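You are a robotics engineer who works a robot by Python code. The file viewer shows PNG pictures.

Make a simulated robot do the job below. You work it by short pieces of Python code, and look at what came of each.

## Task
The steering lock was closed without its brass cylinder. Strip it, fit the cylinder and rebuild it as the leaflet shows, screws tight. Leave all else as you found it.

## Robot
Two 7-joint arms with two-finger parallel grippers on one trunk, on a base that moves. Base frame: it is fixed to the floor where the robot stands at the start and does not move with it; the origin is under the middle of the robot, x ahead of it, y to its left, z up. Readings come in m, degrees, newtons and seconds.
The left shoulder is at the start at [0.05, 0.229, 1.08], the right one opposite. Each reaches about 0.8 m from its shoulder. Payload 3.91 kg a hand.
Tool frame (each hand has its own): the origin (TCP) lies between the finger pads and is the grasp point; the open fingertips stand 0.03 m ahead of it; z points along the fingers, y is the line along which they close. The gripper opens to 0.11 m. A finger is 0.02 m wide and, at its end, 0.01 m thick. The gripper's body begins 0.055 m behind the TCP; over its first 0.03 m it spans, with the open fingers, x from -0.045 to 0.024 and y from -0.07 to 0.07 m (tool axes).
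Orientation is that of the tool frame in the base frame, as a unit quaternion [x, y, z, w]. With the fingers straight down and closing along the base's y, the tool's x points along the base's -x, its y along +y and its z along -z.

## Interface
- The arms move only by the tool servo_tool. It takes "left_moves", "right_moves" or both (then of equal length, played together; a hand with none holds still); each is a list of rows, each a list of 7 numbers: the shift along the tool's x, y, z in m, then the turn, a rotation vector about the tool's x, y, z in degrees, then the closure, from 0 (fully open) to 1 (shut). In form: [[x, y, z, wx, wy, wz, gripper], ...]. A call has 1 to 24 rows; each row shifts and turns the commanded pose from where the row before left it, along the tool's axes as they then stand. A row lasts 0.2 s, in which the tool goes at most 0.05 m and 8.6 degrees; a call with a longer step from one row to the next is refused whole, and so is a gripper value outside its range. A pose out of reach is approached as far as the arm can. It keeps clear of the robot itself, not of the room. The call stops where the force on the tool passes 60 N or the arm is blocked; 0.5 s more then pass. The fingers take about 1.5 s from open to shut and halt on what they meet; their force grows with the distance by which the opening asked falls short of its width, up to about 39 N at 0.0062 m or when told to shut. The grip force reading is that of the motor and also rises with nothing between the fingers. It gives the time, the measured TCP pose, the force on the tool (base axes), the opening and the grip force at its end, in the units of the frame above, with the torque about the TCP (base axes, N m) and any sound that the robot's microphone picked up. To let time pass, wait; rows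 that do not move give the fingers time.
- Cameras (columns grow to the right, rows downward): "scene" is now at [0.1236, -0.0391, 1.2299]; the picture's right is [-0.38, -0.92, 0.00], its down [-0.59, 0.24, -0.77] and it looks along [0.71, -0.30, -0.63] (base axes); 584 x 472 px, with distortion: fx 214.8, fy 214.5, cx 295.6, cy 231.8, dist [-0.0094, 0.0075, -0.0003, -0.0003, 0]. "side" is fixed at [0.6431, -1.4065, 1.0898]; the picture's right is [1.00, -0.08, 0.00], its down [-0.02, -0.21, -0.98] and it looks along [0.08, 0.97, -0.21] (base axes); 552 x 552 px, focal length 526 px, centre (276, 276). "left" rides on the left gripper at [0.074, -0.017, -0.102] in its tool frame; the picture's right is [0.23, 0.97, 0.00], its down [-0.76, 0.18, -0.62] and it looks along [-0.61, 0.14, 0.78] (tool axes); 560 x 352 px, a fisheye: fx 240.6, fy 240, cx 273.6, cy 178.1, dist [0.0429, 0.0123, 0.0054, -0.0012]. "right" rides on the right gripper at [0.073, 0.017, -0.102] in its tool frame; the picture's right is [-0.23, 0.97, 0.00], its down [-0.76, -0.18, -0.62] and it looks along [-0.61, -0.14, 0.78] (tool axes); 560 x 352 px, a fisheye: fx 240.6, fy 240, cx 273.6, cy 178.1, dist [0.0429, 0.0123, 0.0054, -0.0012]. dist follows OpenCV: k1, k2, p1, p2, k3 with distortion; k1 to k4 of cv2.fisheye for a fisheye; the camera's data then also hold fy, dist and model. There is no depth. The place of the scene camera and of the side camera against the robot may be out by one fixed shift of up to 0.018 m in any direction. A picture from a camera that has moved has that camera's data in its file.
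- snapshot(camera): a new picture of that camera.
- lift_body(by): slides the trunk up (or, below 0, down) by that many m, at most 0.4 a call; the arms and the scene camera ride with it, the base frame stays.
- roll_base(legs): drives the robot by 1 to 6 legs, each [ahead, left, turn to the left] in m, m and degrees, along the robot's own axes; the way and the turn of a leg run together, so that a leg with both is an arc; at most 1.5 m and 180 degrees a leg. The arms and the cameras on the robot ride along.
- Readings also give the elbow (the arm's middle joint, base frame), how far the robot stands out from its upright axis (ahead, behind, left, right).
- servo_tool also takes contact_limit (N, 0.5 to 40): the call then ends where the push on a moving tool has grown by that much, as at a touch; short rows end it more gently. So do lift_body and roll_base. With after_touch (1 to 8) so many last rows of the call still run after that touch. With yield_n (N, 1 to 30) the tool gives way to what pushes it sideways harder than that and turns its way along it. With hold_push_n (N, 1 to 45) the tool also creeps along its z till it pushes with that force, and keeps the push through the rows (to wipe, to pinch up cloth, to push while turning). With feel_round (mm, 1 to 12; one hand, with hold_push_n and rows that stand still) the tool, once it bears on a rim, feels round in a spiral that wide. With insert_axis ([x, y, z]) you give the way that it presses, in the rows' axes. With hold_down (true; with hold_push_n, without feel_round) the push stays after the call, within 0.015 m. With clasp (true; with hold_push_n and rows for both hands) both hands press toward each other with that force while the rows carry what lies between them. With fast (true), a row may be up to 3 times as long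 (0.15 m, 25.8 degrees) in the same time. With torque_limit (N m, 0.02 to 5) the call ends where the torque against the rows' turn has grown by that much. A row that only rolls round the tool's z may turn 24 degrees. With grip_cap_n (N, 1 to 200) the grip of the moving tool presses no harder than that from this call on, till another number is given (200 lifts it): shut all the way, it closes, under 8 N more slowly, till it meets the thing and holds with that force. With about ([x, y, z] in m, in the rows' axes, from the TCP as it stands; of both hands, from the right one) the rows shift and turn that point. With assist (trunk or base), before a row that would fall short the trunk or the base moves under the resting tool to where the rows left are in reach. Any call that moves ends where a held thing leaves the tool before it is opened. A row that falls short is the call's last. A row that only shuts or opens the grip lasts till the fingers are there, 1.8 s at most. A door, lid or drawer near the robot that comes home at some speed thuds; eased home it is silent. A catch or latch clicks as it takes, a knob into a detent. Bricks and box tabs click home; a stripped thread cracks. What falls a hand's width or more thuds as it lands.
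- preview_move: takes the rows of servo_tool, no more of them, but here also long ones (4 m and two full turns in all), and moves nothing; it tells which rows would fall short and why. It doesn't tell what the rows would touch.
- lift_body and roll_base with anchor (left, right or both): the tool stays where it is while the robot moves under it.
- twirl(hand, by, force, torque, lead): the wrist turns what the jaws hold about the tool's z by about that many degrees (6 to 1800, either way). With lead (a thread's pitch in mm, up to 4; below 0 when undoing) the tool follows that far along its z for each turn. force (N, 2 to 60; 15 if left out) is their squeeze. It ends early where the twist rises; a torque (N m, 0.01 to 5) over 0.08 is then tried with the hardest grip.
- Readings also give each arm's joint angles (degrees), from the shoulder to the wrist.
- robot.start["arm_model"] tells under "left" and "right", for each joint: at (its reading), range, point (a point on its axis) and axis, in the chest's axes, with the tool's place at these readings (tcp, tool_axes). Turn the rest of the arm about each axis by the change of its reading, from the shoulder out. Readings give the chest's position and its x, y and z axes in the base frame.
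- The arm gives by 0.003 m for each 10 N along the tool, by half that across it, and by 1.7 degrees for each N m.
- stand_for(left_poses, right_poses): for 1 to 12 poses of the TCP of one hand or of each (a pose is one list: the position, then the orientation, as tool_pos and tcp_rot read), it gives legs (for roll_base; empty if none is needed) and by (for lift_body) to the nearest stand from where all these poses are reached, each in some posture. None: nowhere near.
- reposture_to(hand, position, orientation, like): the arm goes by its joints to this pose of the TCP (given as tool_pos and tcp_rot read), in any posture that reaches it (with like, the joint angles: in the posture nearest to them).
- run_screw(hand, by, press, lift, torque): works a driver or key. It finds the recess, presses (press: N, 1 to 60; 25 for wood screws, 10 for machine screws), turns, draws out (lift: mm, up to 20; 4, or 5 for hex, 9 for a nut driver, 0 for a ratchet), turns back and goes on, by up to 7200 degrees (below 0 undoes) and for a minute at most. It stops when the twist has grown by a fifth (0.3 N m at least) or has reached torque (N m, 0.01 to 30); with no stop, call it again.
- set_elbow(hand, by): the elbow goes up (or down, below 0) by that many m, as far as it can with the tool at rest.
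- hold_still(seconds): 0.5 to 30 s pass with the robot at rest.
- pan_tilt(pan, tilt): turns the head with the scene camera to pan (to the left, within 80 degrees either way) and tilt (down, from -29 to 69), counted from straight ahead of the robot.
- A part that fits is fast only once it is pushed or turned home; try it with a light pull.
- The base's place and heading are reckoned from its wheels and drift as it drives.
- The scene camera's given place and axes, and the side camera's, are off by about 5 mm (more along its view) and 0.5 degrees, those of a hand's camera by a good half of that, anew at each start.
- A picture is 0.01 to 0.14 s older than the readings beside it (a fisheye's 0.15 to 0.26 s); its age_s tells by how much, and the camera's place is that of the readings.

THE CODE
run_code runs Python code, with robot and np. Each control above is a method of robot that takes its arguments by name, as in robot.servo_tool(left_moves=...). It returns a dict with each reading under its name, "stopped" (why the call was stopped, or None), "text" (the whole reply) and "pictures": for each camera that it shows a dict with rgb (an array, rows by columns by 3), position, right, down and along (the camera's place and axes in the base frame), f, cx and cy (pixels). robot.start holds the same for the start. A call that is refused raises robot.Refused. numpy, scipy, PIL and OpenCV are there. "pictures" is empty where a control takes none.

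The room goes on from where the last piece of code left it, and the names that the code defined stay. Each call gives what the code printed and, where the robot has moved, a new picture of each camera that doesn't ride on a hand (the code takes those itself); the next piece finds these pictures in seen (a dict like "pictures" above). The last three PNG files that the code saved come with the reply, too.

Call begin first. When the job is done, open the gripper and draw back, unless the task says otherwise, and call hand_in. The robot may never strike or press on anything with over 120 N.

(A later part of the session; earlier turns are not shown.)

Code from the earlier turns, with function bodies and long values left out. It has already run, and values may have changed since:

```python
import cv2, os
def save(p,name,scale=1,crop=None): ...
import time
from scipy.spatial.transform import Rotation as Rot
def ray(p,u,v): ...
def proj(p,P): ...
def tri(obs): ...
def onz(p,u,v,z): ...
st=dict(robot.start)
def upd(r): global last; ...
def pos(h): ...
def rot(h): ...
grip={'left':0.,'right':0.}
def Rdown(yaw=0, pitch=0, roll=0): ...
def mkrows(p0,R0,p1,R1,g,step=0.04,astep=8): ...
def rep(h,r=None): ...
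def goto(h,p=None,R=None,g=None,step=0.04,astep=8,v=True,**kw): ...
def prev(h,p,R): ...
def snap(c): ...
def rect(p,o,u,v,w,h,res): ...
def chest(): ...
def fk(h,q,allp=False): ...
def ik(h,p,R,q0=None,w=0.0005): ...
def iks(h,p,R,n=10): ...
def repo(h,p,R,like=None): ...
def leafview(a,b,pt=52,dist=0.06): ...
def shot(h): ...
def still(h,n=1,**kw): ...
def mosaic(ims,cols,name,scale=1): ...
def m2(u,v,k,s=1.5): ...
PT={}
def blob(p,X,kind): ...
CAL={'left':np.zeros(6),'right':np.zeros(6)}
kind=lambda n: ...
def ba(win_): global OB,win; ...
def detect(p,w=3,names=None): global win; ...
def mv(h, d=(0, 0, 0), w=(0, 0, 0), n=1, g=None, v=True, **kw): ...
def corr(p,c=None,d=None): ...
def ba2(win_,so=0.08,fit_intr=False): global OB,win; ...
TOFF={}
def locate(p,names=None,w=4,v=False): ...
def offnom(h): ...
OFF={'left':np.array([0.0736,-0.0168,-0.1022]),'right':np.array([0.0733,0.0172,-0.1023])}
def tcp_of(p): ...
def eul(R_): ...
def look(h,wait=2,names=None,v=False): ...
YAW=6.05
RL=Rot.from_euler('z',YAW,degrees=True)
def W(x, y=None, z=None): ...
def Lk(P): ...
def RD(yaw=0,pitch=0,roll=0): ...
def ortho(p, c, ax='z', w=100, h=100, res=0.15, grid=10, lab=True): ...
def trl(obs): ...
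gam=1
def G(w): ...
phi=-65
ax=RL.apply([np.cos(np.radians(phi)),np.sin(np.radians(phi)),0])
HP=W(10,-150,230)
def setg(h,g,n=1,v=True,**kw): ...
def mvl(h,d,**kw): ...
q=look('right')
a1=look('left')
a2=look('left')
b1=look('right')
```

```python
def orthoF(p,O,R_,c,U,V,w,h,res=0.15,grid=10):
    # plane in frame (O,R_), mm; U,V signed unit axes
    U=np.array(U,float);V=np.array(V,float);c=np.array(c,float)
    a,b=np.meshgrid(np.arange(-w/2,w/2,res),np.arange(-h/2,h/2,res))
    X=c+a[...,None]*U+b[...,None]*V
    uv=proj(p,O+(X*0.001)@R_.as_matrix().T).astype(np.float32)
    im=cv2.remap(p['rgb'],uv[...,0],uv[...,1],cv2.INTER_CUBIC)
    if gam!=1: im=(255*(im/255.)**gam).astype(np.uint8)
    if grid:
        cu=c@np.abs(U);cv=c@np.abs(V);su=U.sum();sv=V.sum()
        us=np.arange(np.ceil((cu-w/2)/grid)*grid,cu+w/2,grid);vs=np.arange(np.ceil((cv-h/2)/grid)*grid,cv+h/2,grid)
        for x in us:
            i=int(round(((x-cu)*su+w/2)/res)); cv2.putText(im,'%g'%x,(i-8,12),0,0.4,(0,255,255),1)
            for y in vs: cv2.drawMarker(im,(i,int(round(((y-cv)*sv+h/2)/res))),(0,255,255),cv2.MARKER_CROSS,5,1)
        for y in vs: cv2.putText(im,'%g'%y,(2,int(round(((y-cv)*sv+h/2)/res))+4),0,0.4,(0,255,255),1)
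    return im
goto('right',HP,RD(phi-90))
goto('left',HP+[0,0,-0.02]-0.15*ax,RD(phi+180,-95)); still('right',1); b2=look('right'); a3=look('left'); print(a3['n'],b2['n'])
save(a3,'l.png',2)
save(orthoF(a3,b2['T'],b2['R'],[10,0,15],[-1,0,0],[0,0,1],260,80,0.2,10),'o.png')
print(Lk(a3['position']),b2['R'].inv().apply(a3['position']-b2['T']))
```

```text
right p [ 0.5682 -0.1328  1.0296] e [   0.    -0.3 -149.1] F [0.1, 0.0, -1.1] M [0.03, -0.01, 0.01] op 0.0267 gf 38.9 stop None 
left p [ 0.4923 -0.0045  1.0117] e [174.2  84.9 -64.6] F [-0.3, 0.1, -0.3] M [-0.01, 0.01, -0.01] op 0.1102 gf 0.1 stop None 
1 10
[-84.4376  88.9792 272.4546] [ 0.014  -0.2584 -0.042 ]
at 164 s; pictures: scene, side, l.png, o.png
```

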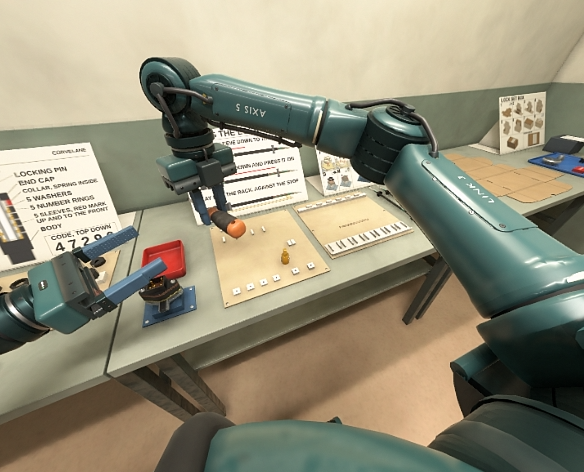

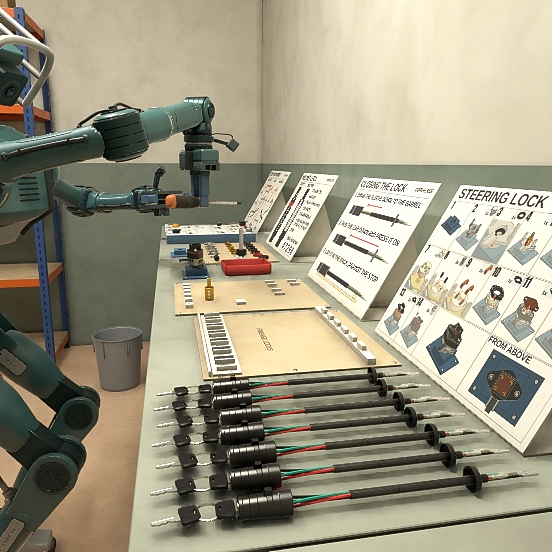

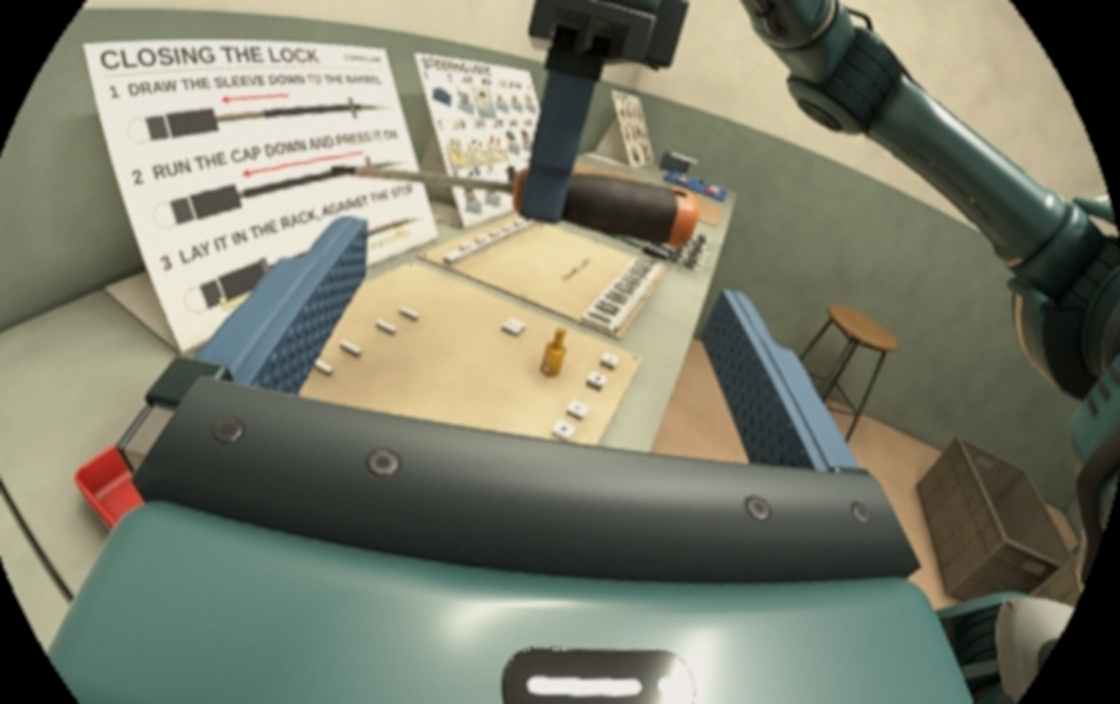

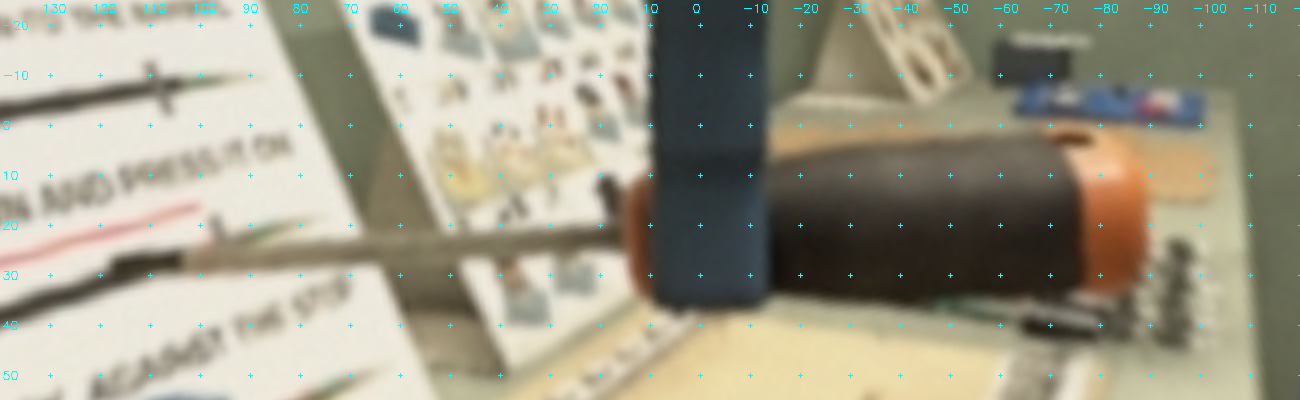

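```python
def selfcam(p):
    # picture's camera in its own tool frame (m)
    h=p['h']; q=dict(p); c=CAL[h]; M=TOFF[h][1].as_matrix()
    q['position']=OFF[h]+M@c[:3]*0.001; q['right'],q['down'],q['along']=(M@Rot.from_rotvec(np.radians(c[3:])).as_matrix()).T
    return q
I3=Rot.identity()
sc=selfcam(b2)
Rt=Rot.from_euler('y',-3.2,degrees=True)
save(orthoF(sc,np.array([0,0,0.0215]),Rt,[10,0,0],[-1,0,0],[0,1,0],160,60,0.15,5),'o.png')
goto('left',HP+[0,0,-0.015]-0.17*ax,RD(phi+180,-87),g=G(60))
goto('right',HP,RD(phi-180)); b3=look('right');print(b3['n'])
```

```text
left p [0.4823 0.015  1.0145] e [ -8.2  86.8 112.7] F [0.0, 0.5, 0.2] M [0.0, 0.01, -0.02] op 0.0601 gf 0.1 stop None 
right p [ 0.5716 -0.1323  1.0309] e [ -0.3  -0.  121.2] F [0.5, 0.4, -1.3] M [-0.01, -0.01, 0.02] op 0.0267 gf 39.3 stop None 
3
at 168 s; pictures: scene, side, o.png
```

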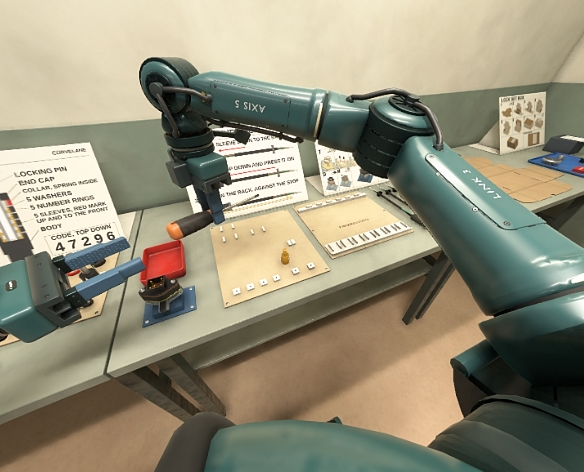

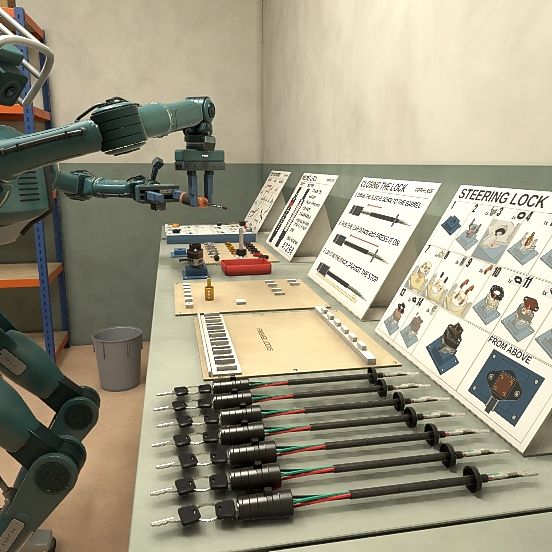

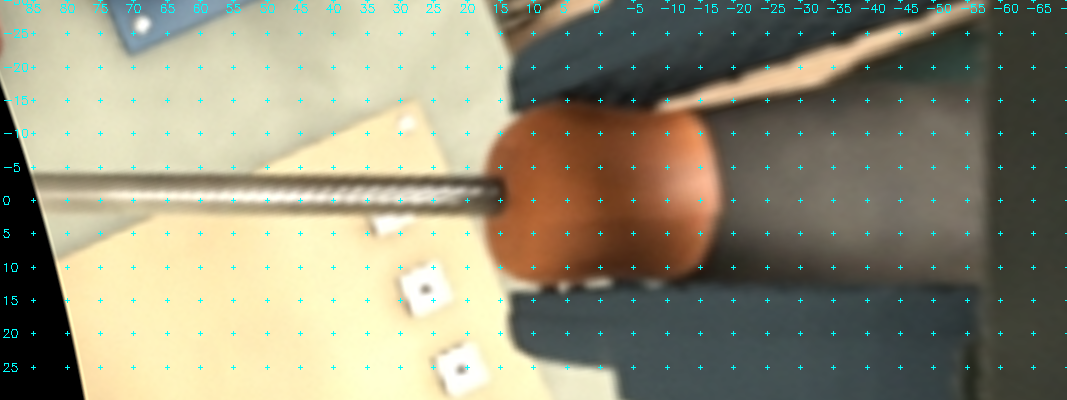

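```python
def handpose(Tr,Rr,x=-50,z0=21.5,sl=3.2,y=-0.7):
    a=np.radians(sl); zl=np.array([np.cos(a),0,np.sin(a)]); xl=np.array([np.sin(a),0,-np.cos(a)])
    Rl=Rr*Rot.from_matrix(np.array([xl,np.cross(zl,xl),zl]).T)
    return Tr+Rr.apply(np.array([x,y,z0+x*np.tan(a)])*0.001),Rl
Tr=(b3['T']*2+pos('right'))/3; 
pl,Rl=handpose(Tr,b3['R']); zl=Rl.apply([0,0,1])
goto('left',pl-0.09*zl,Rl); a=look('left'); print(a['n'],Rl.inv().apply(a['T']-pl),Rl.inv().apply(pos('left')-pl))
r=goto('left',pl,Rl,contact_limit=3); a4=look('left'); print(a4['n'],Rl.inv().apply(a4['T']-pl),Rl.inv().apply(pos('left')-pl),np.degrees((Rl.inv()*a4['R']).as_rotvec()))
save(a4,'l.png',2)
save(orthoF(selfcam(a4),np.zeros(3),I3,[0,0,30],[0,1,0],[0,0,-1],100,160,0.2,10),'o.png')
```

```text
left p [ 0.4995 -0.0126  1.0158] e [ -1.6  87.2 119.6] F [-1.0, -0.7, -1.3] M [0.01, 0.01, 0.01] op 0.0601 gf 0.1 stop None 
0 [-0.0013 -0.0002 -0.0908] [-0.0009 -0.     -0.0901]
left p [ 0.5452 -0.0903  1.0119] e [ -1.5  86.7 119.6] F [-0.6, -0.6, -0.2] M [-0.03, 0.0, 0.0] op 0.0601 gf 0.0 stop None 
1 [ 0.001   0.0003 -0.0008] [0.0003 0.0007 0.0003] [ 0.0124  0.0221 -0.0872]
at 174 s; pictures: scene, side, l.png, o.png
```

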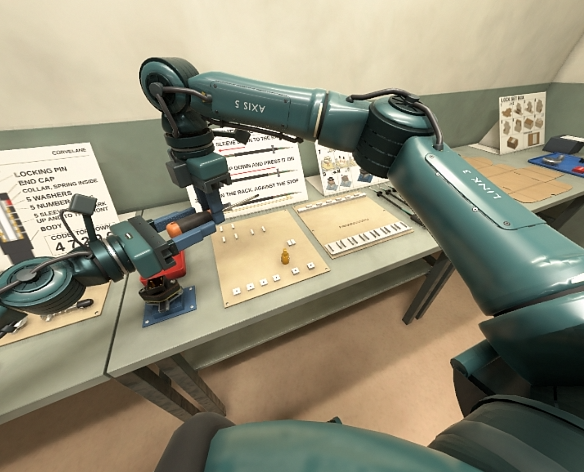

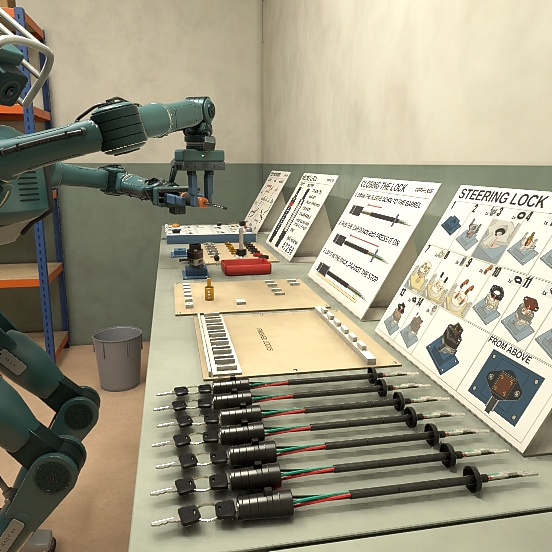

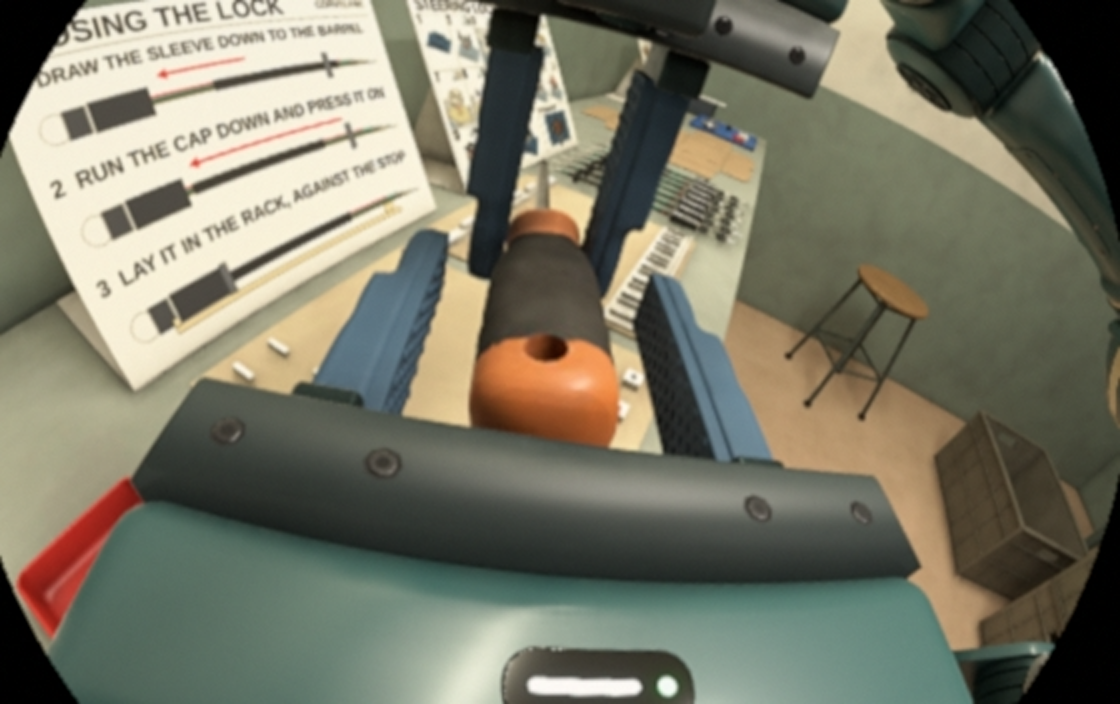

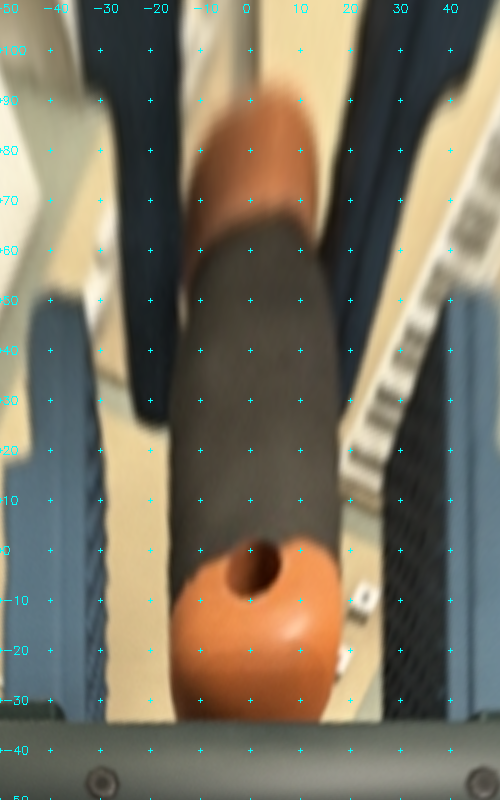

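```python
setg('left',G(38)); setg('left',1.0,2); rep('right')
HO=(pos('left').copy(),rot('left'),pos('right').copy(),rot('right'),list(st['left_joint angles']),list(st['right_joint angles']))
setg('right',G(50),2); rep('left')
mv('right',[0,0,0.06],n=3)
goto('right',W(10,-330,260),RD(-150),g=0.0)
a5=look('left'); rep('left')
save(a5,'l.png',2)
```

```text
left p [ 0.5454 -0.0902  1.0118] e [ -3.   86.8 118.1] F [-0.3, -0.3, -0.1] M [0.02, 0.02, 0.02] op 0.0383 gf 0.0 stop None 
left p [ 0.5457 -0.0901  1.0117] e [ -1.7  86.7 119.8] F [-0.1, 0.9, 0.5] M [0.03, -0.02, 0.0] op 0.0329 gf 39.1 stop None 
right p [ 0.5715 -0.1324  1.0305] e [ -0.2  -0.1 121.3] F [-0.1, -1.4, -1.2] M [0.02, 0.04, 0.02] op 0.0267 gf 39.8 stop None 
right p [ 0.5715 -0.1324  1.0306] e [ -0.1  -0.2 121.3] F [-0.5, -1.2, -0.5] M [-0.03, 0.02, 0.03] op 0.0506 gf 0.1 stop None 
left p [ 0.5454 -0.0903  1.0116] e [ -2.7  86.6 118.4] F [-0.4, 0.3, 0.3] M [0.05, 0.03, -0.01] op 0.0329 gf 39.1 stop None 
right p [ 0.5714 -0.1318  1.0902] e [ -0.1  -0.2 121.3] F [-0.3, -0.2, -0.5] M [-0.02, 0.0, 0.01] op 0.0506 gf 0.1 stop None 
right p [ 0.5886 -0.3126  1.0585] e [  -0.1    0.3 -144. ] F [-0.5, 0.3, -0.1] M [-0.02, 0.02, -0.03] op 0.1101 gf 0.0 stop None 
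left p [ 0.5439 -0.0912  1.0129] e [ -1.5  86.7 119.6] F [-0.2, -0.1, -0.1] M [0.04, 0.02, 0.03] op 0.0329 gf 39.5 stop None
at 181 s; pictures: scene, side, l.png
```

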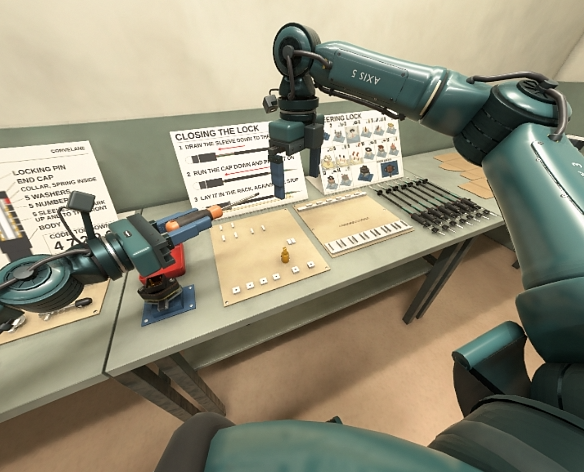

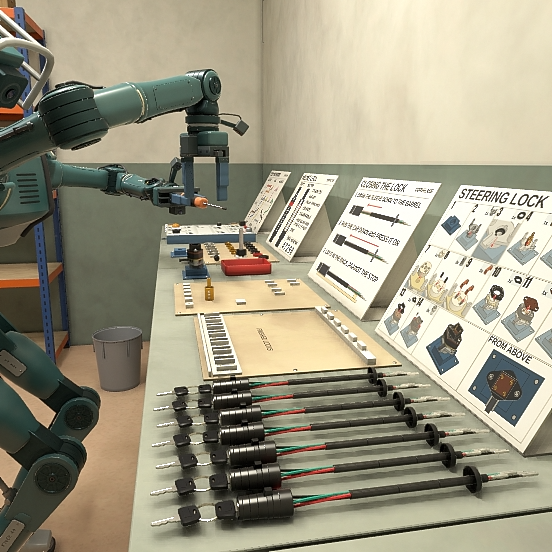

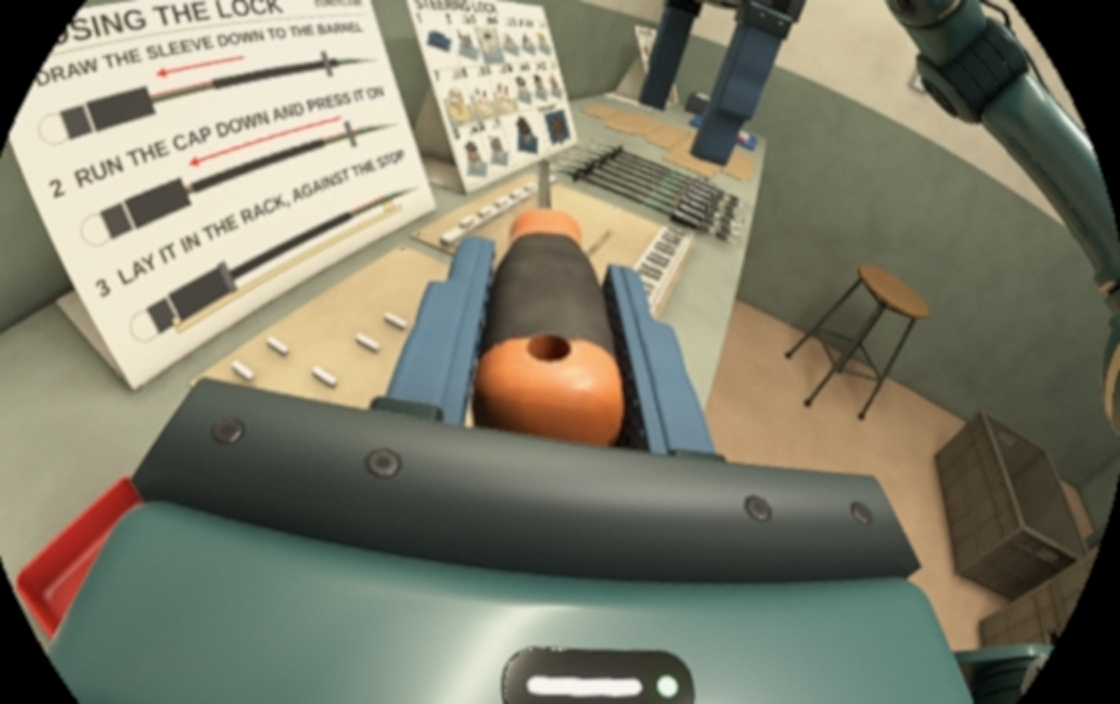

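```python
goto('left',W(-10,20,310),RD(phi+180,-45))
goto('left',W(0,29,285),RD(90,0)); print(st['left_joint angles'])
goto('right',W(-60,-250,170),RD(-60,10))
goto('right',W(-100,-60,110),RD(-20,40))
goto('right',W(-70,0,75),RD(0,48)); print(st['right_joint angles'],st['chest position'])
o1=look('right',v=True); l1=look('left',v=True)
save(o1,'r.png',2); save(l1,'l.png',2)
save(ortho(o1,[0,20,90],'x',80,80,0.12,5),'o.png'); print(Lk(l1['T']),Lk(pos('left')),eul(l1['R']))
```

```text
left p [0.535  0.0337 1.1104] e [  0.   44.9 121. ] F [-0.1, -0.4, -1.6] M [0.01, 0.03, -0.01] op 0.0329 gf 38.8 stop None 
left p [0.5417 0.0453 1.085 ] e [-0.1 -0.2 96.2] F [0.2, 0.4, -1.1] M [-0.02, 0.01, -0.02] op 0.0329 gf 38.8 stop None 
[135.7, 26.6, -124.4, 82.5, -49.6, 87.4, -46.8]
right p [ 0.5098 -0.2397  0.9701] e [  0.  -10.2 -54.1] F [-0.4, 0.1, 0.2] M [0.02, -0.01, -0.01] op 0.1101 gf 0.1 stop None 
right p [ 0.4539 -0.0553  0.9101] e [ -0.  -39.9 -14. ] F [-0.1, -1.1, 0.2] M [-0.02, -0.01, 0.01] op 0.1101 gf 0.0 stop None 
right p [0.4731 0.008  0.875 ] e [ -0.  -48.1   6.3] F [-0.1, -0.2, -0.2] M [0.01, 0.01, 0.0] op 0.1101 gf 0.0 stop None 
[102.1, -15.0, -112.8, 97.3, -126.3, 83.7, -59.4] [0.0692, -0.1624, 1.0785]
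{'FR': [-0.1, 0.2], 'FL': [0.5, -0.4], 'BR': [-0.5, -1.0]} [-1.41  1.05 -0.73  0.    0.03  0.02]
{'FR': [0.1, -0.2], 'FL': [0.1, 0.2], 'BL': [-0.1, 0.0], 'SR': [0.0, -0.0], 'SL': [-0.1, 0.0]} [-0.12  0.08  0.46  0.01  0.01  0.  ]
[ -0.6295  30.3535 284.8013] [  0.4242  29.6203 285.    ] [-0.1689 -0.0736 96.1545]
at 192 s; pictures: scene, side, r.png, l.png, o.png
```

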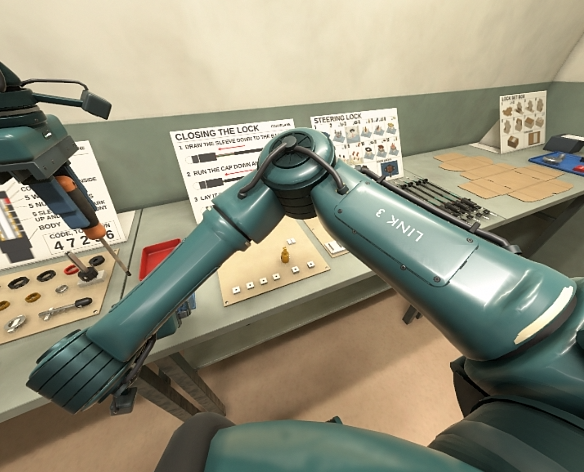

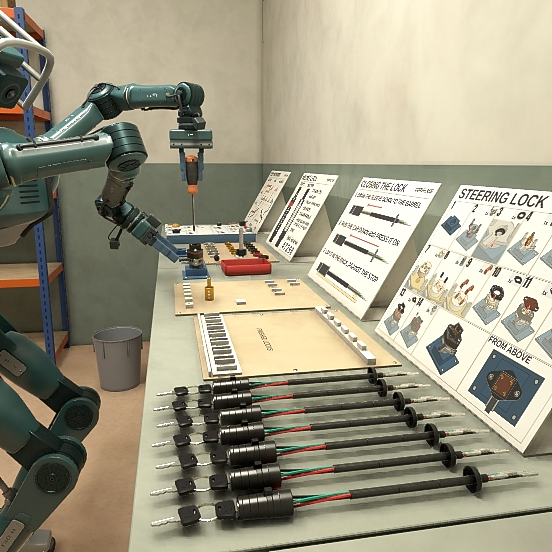

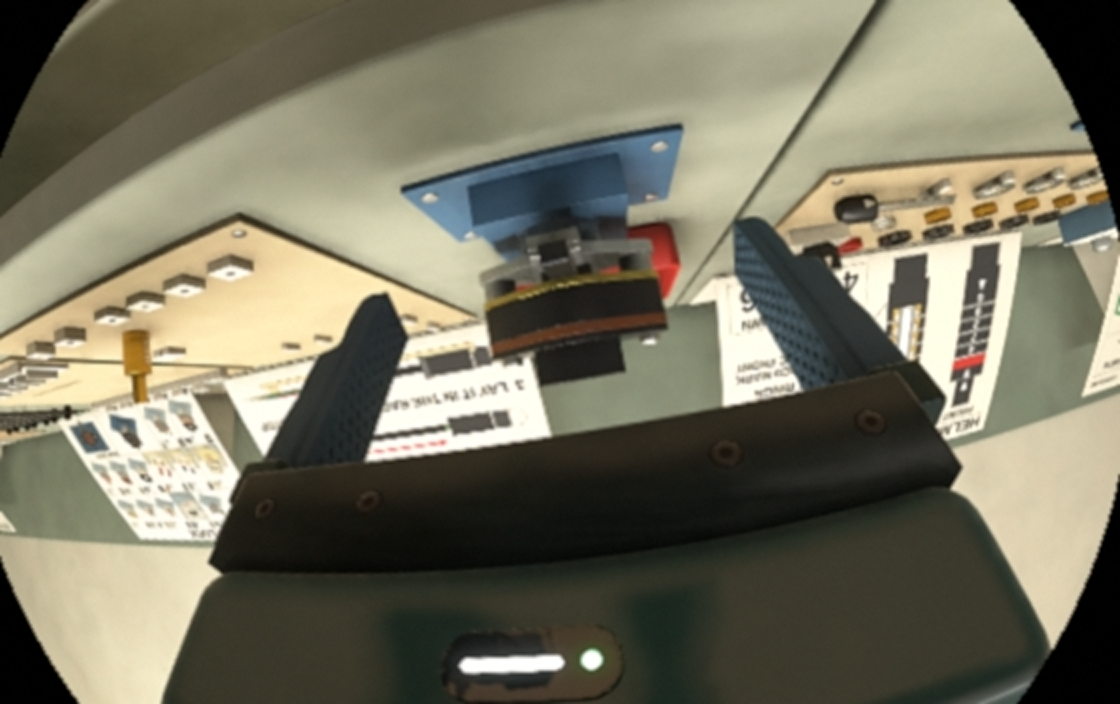

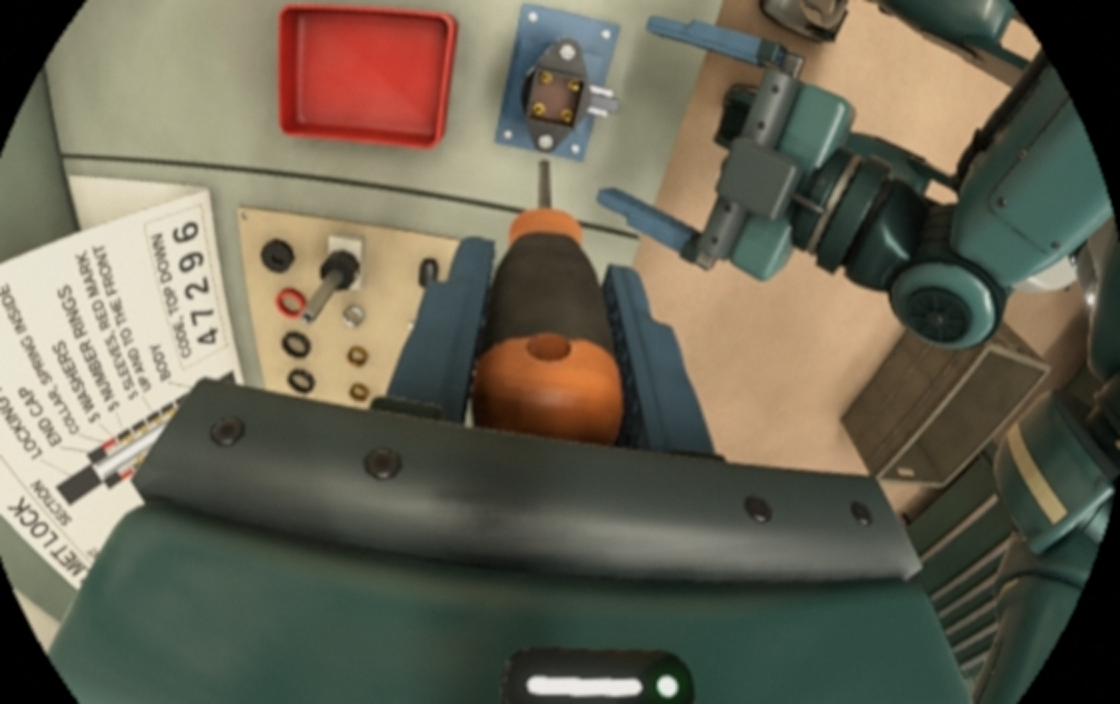

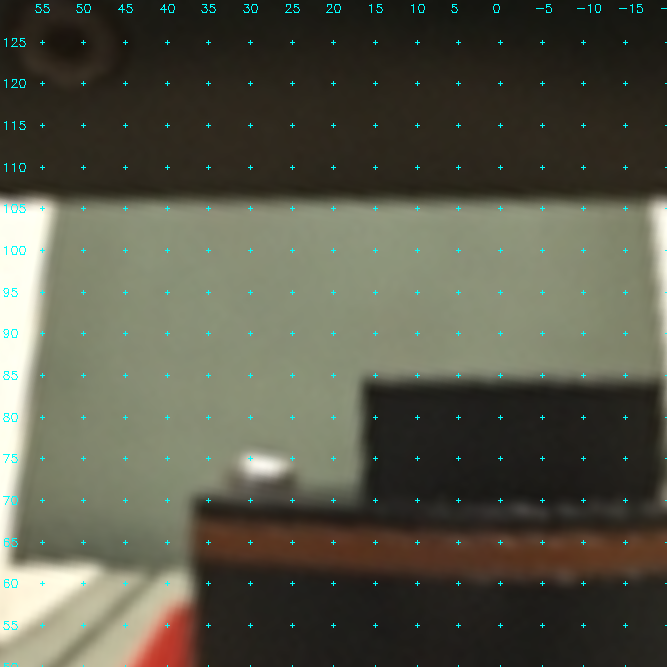

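```python
ims=[];TP=[]
for yw in (90,180,135):
    goto('left',W(0,29,258),RD(yw,0),contact_limit=3 if yw==90 else 40); l=look('left'); o=look('right',0)
    print(Lk(l['T']),Lk(pos('left')),eul(l['R']),l['n'],o['n']); TP.append((l,o))
    ims.append(ortho(o,[0,29,87],'x',40,40,0.07,5))
mosaic(ims,3,'o.png'); print(Lk(o['position']))
```

```text
left p [0.5405 0.0439 1.057 ] e [-0.2 -0.2 96.2] F [-0.1, 0.1, -1.6] M [0.0, -0.02, -0.01] op 0.0329 gf 39.1 stop None 
[ -1.7735  30.0132 256.6791] [ -0.9061  28.454  257.    ] [-0.2994 -0.0665 96.2049] 5 1
left p [0.5423 0.0457 1.0583] e [   0.2   -0.  -174.3] F [0.3, -0.2, -0.5] M [-0.01, -0.01, 0.0] op 0.0329 gf 38.9 stop None 
[ -0.5161  30.3511 259.2825] [  0.8069  30.3842 257.9   ] [   0.1746   -0.0082 -174.268 ] 11 1
left p [0.5405 0.0434 1.0586] e [  0.1  -0.1 141.4] F [0.6, 0.2, -0.5] M [0.02, 0.02, -0.04] op 0.0329 gf 38.7 stop None 
[ -1.008   28.6385 258.7638] [ -0.9377  28.1557 258.7   ] [  0.1058  -0.0129 141.3413] 7 1
[-198.0081   14.3209   86.6501]
at 200 s; pictures: scene, side, o.png
```

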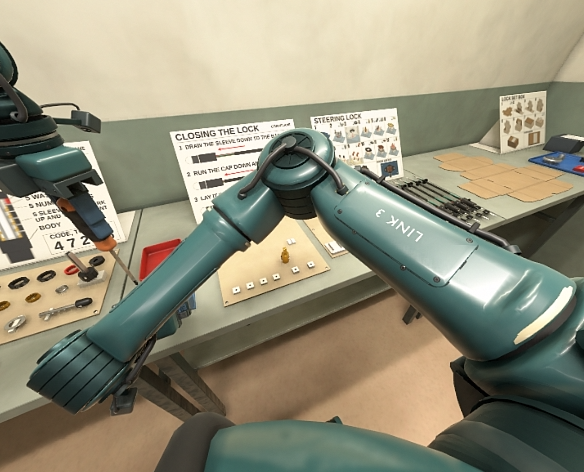

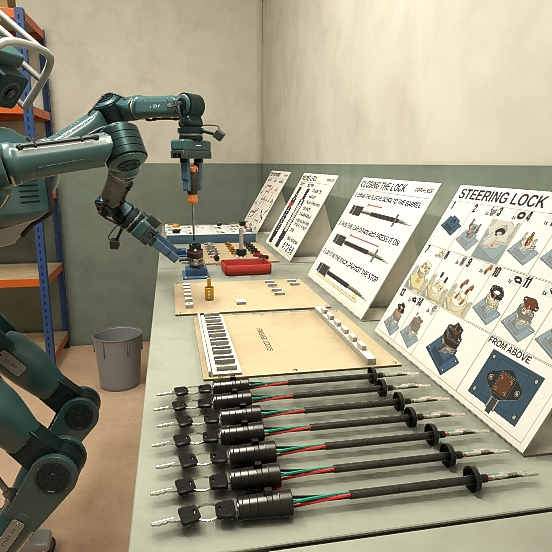

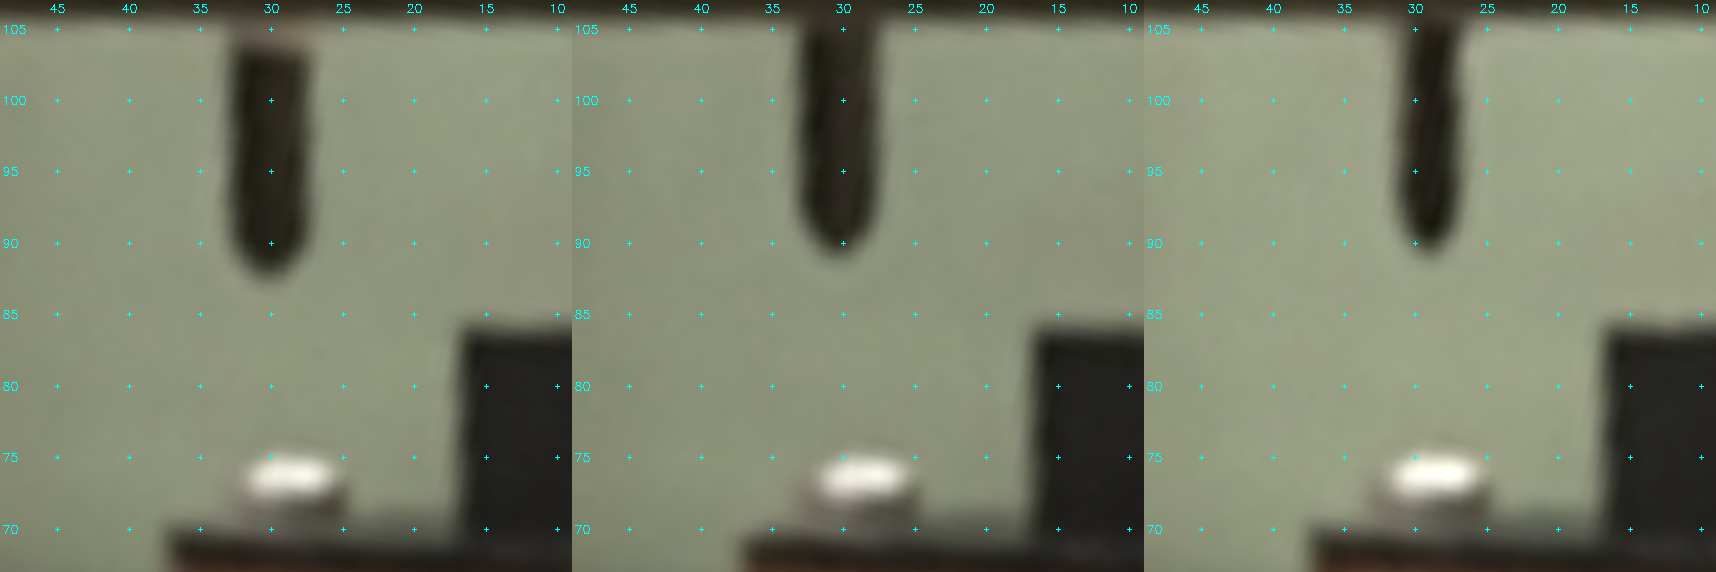

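```python
def gov(h,q,p,R=None,step=0.04,astep=8,v=False,**kw):
    # move relative to the visually located pose of picture q
    R=q['R'] if R is None else R
    rows=mkrows(q['T'],q['R'],p,R,grip[h],step,astep)
    r=upd(robot.servo_tool(**{h+'_moves':rows},**kw))
    if v or r['stopped']: rep(h)
    return r
def err(q,p,R): return (Lk(q['T'])-Lk(p)).round(2),RL.inv().apply(np.degrees((q['R']*R.inv()).as_rotvec())).round(2)
def fine(h,p,R,tol=0.5,n=3,q=None,names=None,**kw):
    for i in range(n+1):
        if q is None or i: q=look(h,names=names)
        e,a=err(q,p,R)
        if i==n or (np.abs(e[:2]).max()<tol and abs(e[2])<max(tol,0.8) and np.abs(a).max()<0.35): break
        gov(h,q,p,R,**kw)
    print(h,'fine err',e,a,'n',q['n'],'it',i)
    return q
l=fine('left',W(0.1,28.9,250.5),RD(135))
o=look('right',0); save(ortho(o,[0,29,80],'x',40,40,0.1,5),'o0.png')
r=upd(robot.run_screw(hand='left',by=-720,press=10,lift=4)); print(r['text'])
o=look('right',2); save(ortho(o,[0,29,80],'x',40,40,0.1,5),'o1.png')
```

```text
left fine err [ 0.02  0.77 -1.63] [-0.1   0.06 -0.12] n 7 it 3
time_s: 267.5
left_tool_pos: [0.5404, 0.0451, 1.0443]
left_tcp_rot: [0.549, 0.835, 0.01, -0.003]
left_force: [-0.2, -0.2, -1.8]
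left_moment: [-0.04, 0.03, -0.02]
left_opening: 0.0328
left_gripper_force: 39.6
left_joint angles: [125.7, 31.3, -113.6, 87.2, -61.2, 89.2, 157.3]
left_elbow: [0.3114, 0.2354, 1.2309]
right_tool_pos: [0.4728, 0.0088, 0.8753]
right_tcp_rot: [-0.049, 0.912, 0.023, 0.408]
right_force: [-0.1, -0.3, -0.2]
right_moment: [-0.05, 0.02, -0.03]
right_opening: 0.1101
right_gripper_force: 0.1
right_joint angles: [102.2, -14.9, -112.7, 97.4, -126.3, 83.7, -59.2]
right_elbow: [0.421, -0.2625, 1.1364]
trunk travel left (down, up): [-0.299, 0.204]
robot x, y, heading: [0.0713, -0.1632, 5.3]
stands out: [0.549, 0.295, 0.446, 0.295]
chest position: [0.0696, -0.1626, 1.0789]
chest axes: [[0.9956, 0.0932, -0.0001], [-0.0932, 0.9956, 0.0], [0.0001, 0.0, 1.0]]
head pan, tilt: [-22.5, 39.4]
turned: -211.0
at 268 s; pictures: scene, side, o0.png, o1.png
```

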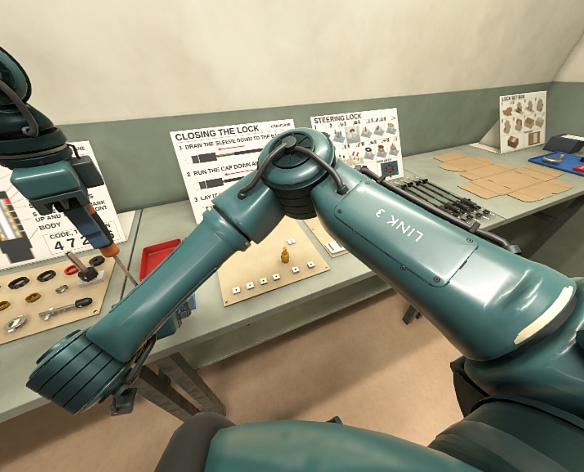

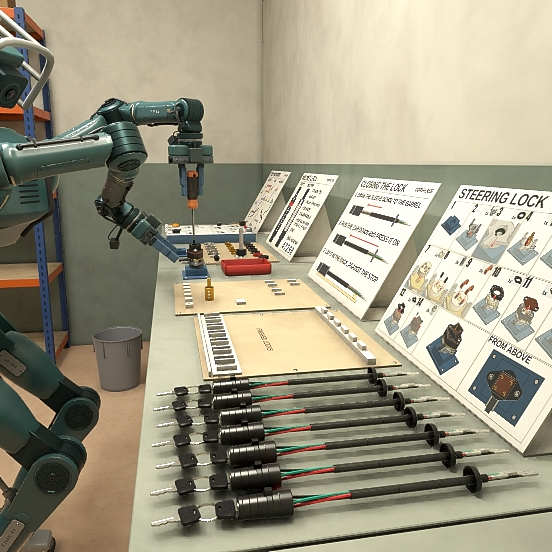

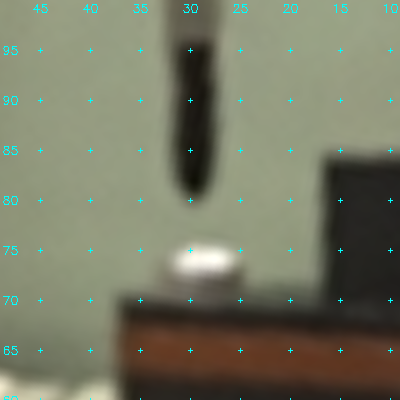

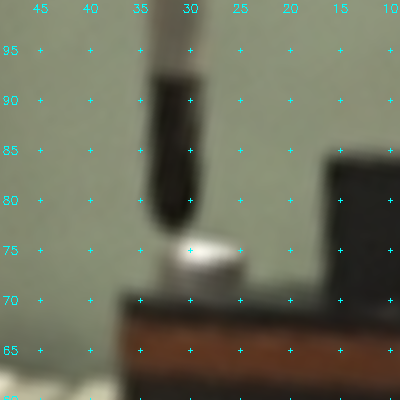

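```python
rep('left'); l=look('left',v=True); print(Lk(l['T']),eul(l['R']))
mv('left',[0,0,0.006])
yw=eul(l['R'])[2]-YAW
l=fine('left',W(0.1,28.9,251),RD(yw)); o=look('right',0); i1=ortho(o,[0,29,80],'x',40,40,0.1,5); print(Lk(l['T']))
goto('left',W(0.1,28.9,251),RD(yw-90));l=fine('left',W(0.1,28.9,251),RD(yw-90)); o=look('right',0); i2=ortho(o,[0,29,80],'x',40,40,0.1,5);print(Lk(l['T']))
mosaic([i1,i2],2,'o.png'); save(l,'l.png',2); print(yw,st['left_joint angles'])
```

```text
left p [0.5403 0.0449 1.0443] e [  0.8   0.9 -66.6] F [-0.7, -0.3, -0.7] M [0.01, 0.01, 0.01] op 0.0328 gf 38.9 stop None 
{'FR': [0.0, 0.0], 'FL': [-0.0, -0.2], 'BL': [0.0, -0.1], 'SR': [-1.7, -1.5], 'SL': [0.9, 1.1], 'H1': [-0.1, 0.1], 'H2': [0.2, 0.1], 'H3': [0.0, 0.2]} [ 0.91  0.26  0.67 -0.01 -0.03  0.03]
[ -1.7201  28.3515 245.7674] [  0.7559   1.0509 -66.6416]
left p [0.5402 0.0441 1.0516] e [  0.8   0.9 -66.6] F [0.1, 0.0, -0.3] M [0.0, -0.02, 0.0] op 0.0328 gf 39.1 stop None 
left fine err [-0.38  0.32 -0.18] [ 0.32 -0.04 -0.03] n 5 it 1
[ -0.2758  29.2198 250.8188]
left p [0.5412 0.0457 1.0514] e [   0.     0.1 -156.8] F [0.5, -0.2, -1.3] M [0.01, 0.0, 0.0] op 0.0328 gf 38.9 stop None 
left fine err [-0.54 -0.17  0.74] [-0.01 -0.23  0.38] n 9 it 3
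[ -0.4358  28.7349 251.741 ]
-72.69156760476496 [118.3, 33.3, -101.8, 85.8, -67.1, 95.9, 69.7]
at 277 s; pictures: scene, side, o.png, l.png
```

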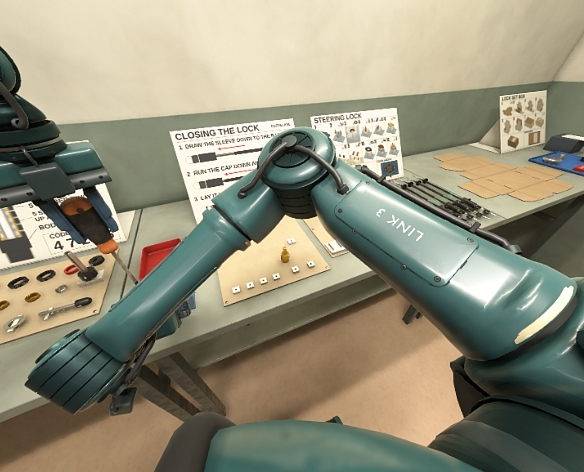

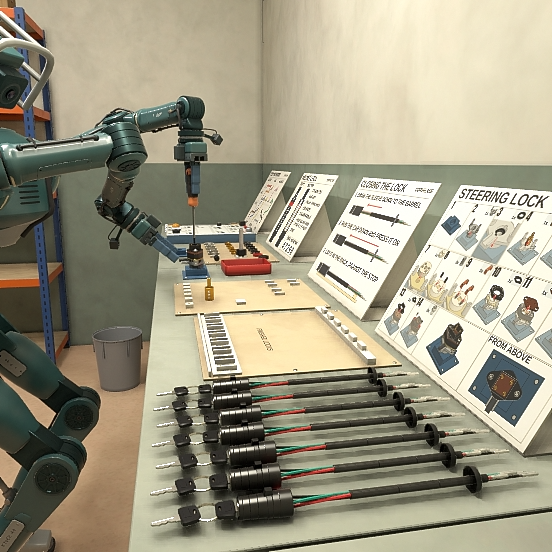

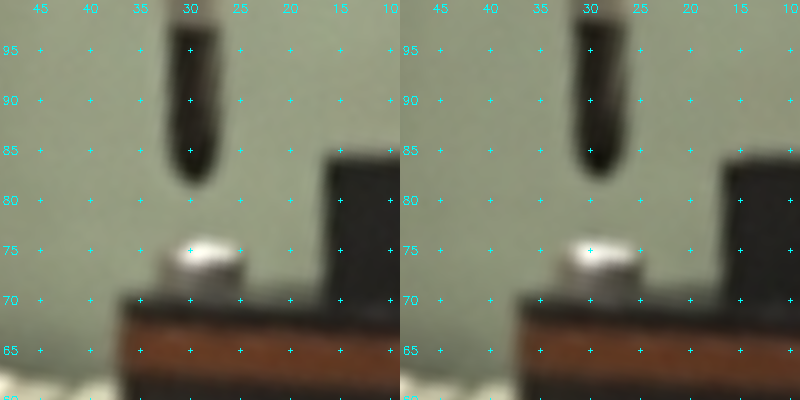

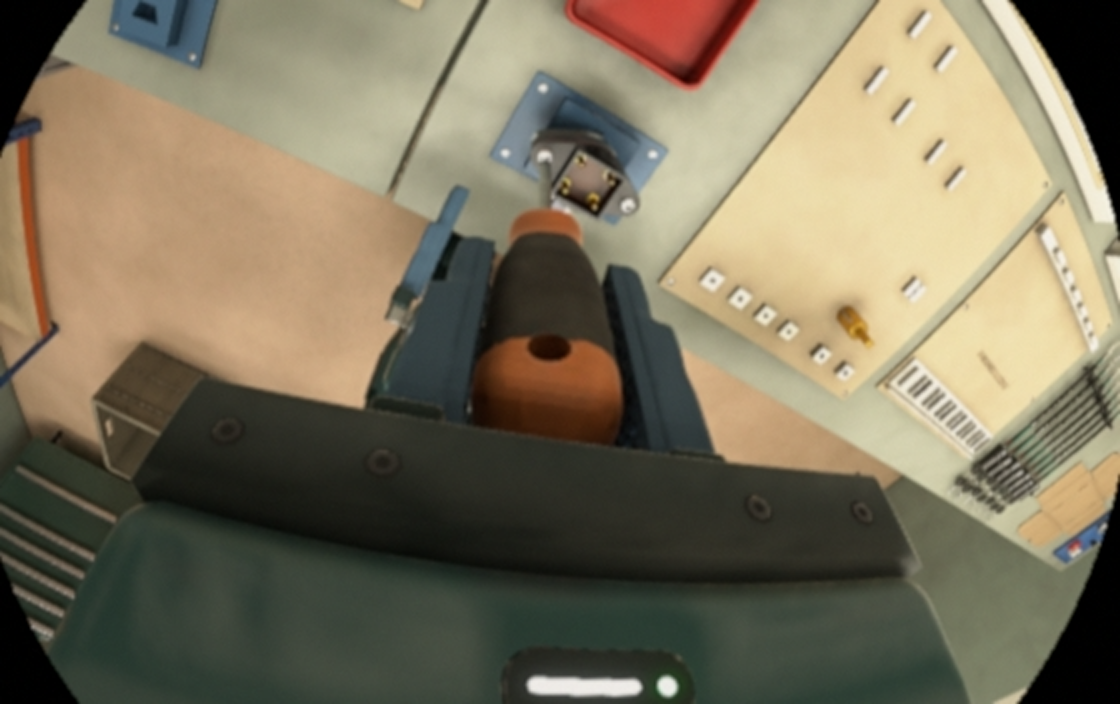

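```python
SCREW={k:PT.pop(k) for k in('SL','SR')}
def rs(by,press=10,lift=4,**kw):
    t0=st['time_s']; r=upd(robot.run_screw(hand='left',by=by,press=press,lift=lift,**kw))
    extra=[l for l in r['text'].split('\n') if not l.startswith(('left_','right_','chest','trunk','robot x','stands','head','time'))]
    print(extra,r['stopped'],'dt',round(st['time_s']-t0,1),Lk(pos('left')).round(1),eul(rot('left')).round(1),st['left_joint angles'][6]); return r
rs(-1440)
o=look('right',2); save(ortho(o,[0,29,80],'x',40,40,0.1,5),'o1.png')
```

```text
['turned: -101.0'] None dt 69.1 [ -2.2  29.7 246.4] [  0.8   1.3 -96.6] 131.5
at 347 s; pictures: scene, side, o1.png
```

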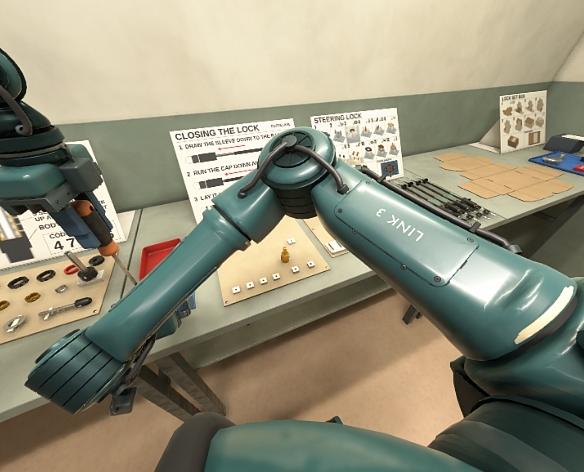

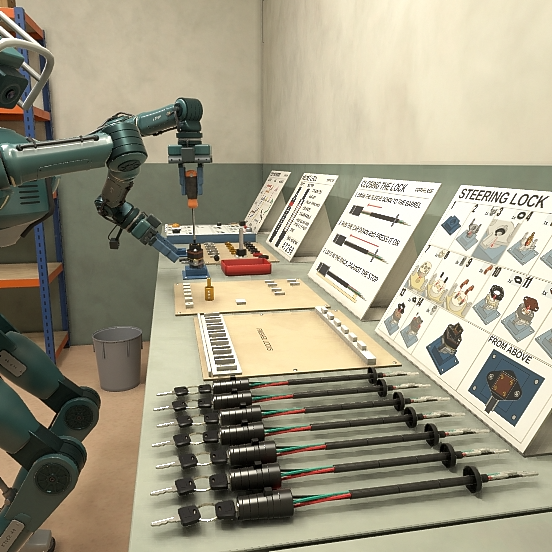

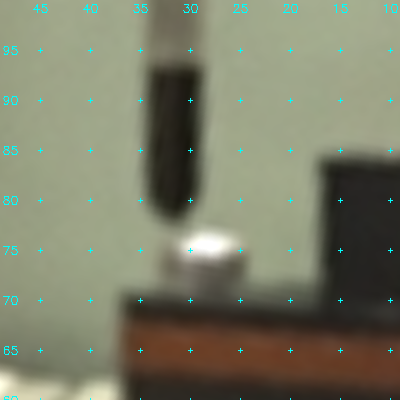

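```python
t=time.time(); rs(-1440); print(time.time()-t)
o=look('right',2); save(ortho(o,[0,29,80],'x',40,40,0.1,5),'o1.png')
```

```text
['turned: -766.0'] None dt 50.2 [  1.9  32.5 248.5] [  0.1   0.1 -69. ] 156.1
70.9273374080658
at 397 s; pictures: scene, side, o1.png
```

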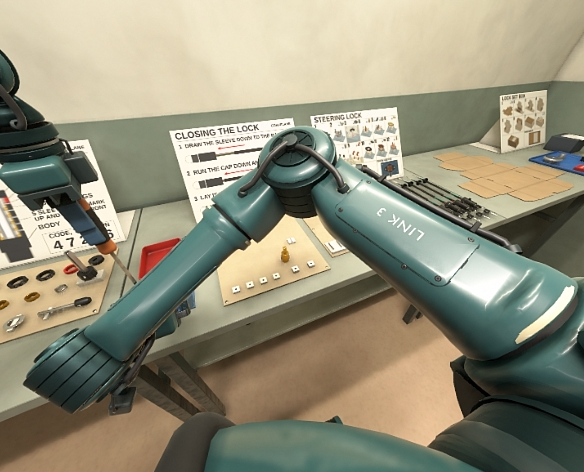

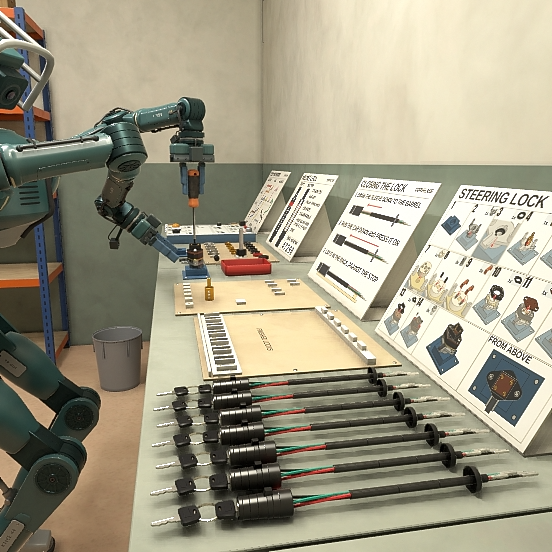

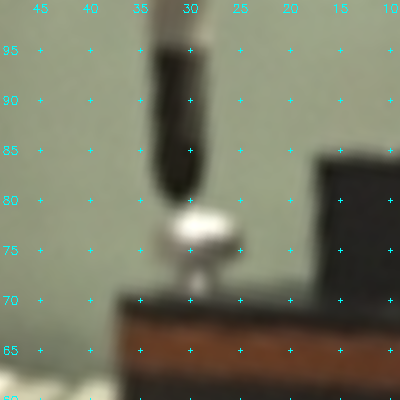

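```python
ims=[]
rs(-540); o=look('right',2); ims.append(ortho(o,[0,29,80],'x',40,40,0.1,5))
mosaic(ims,3,'o1.png')
```

```text
['turned: -538.0'] None dt 27.4 [  0.7  31.1 243.9] [  0.1   0.4 -89.8] 136.8
at 425 s; pictures: scene, side, o1.png
```

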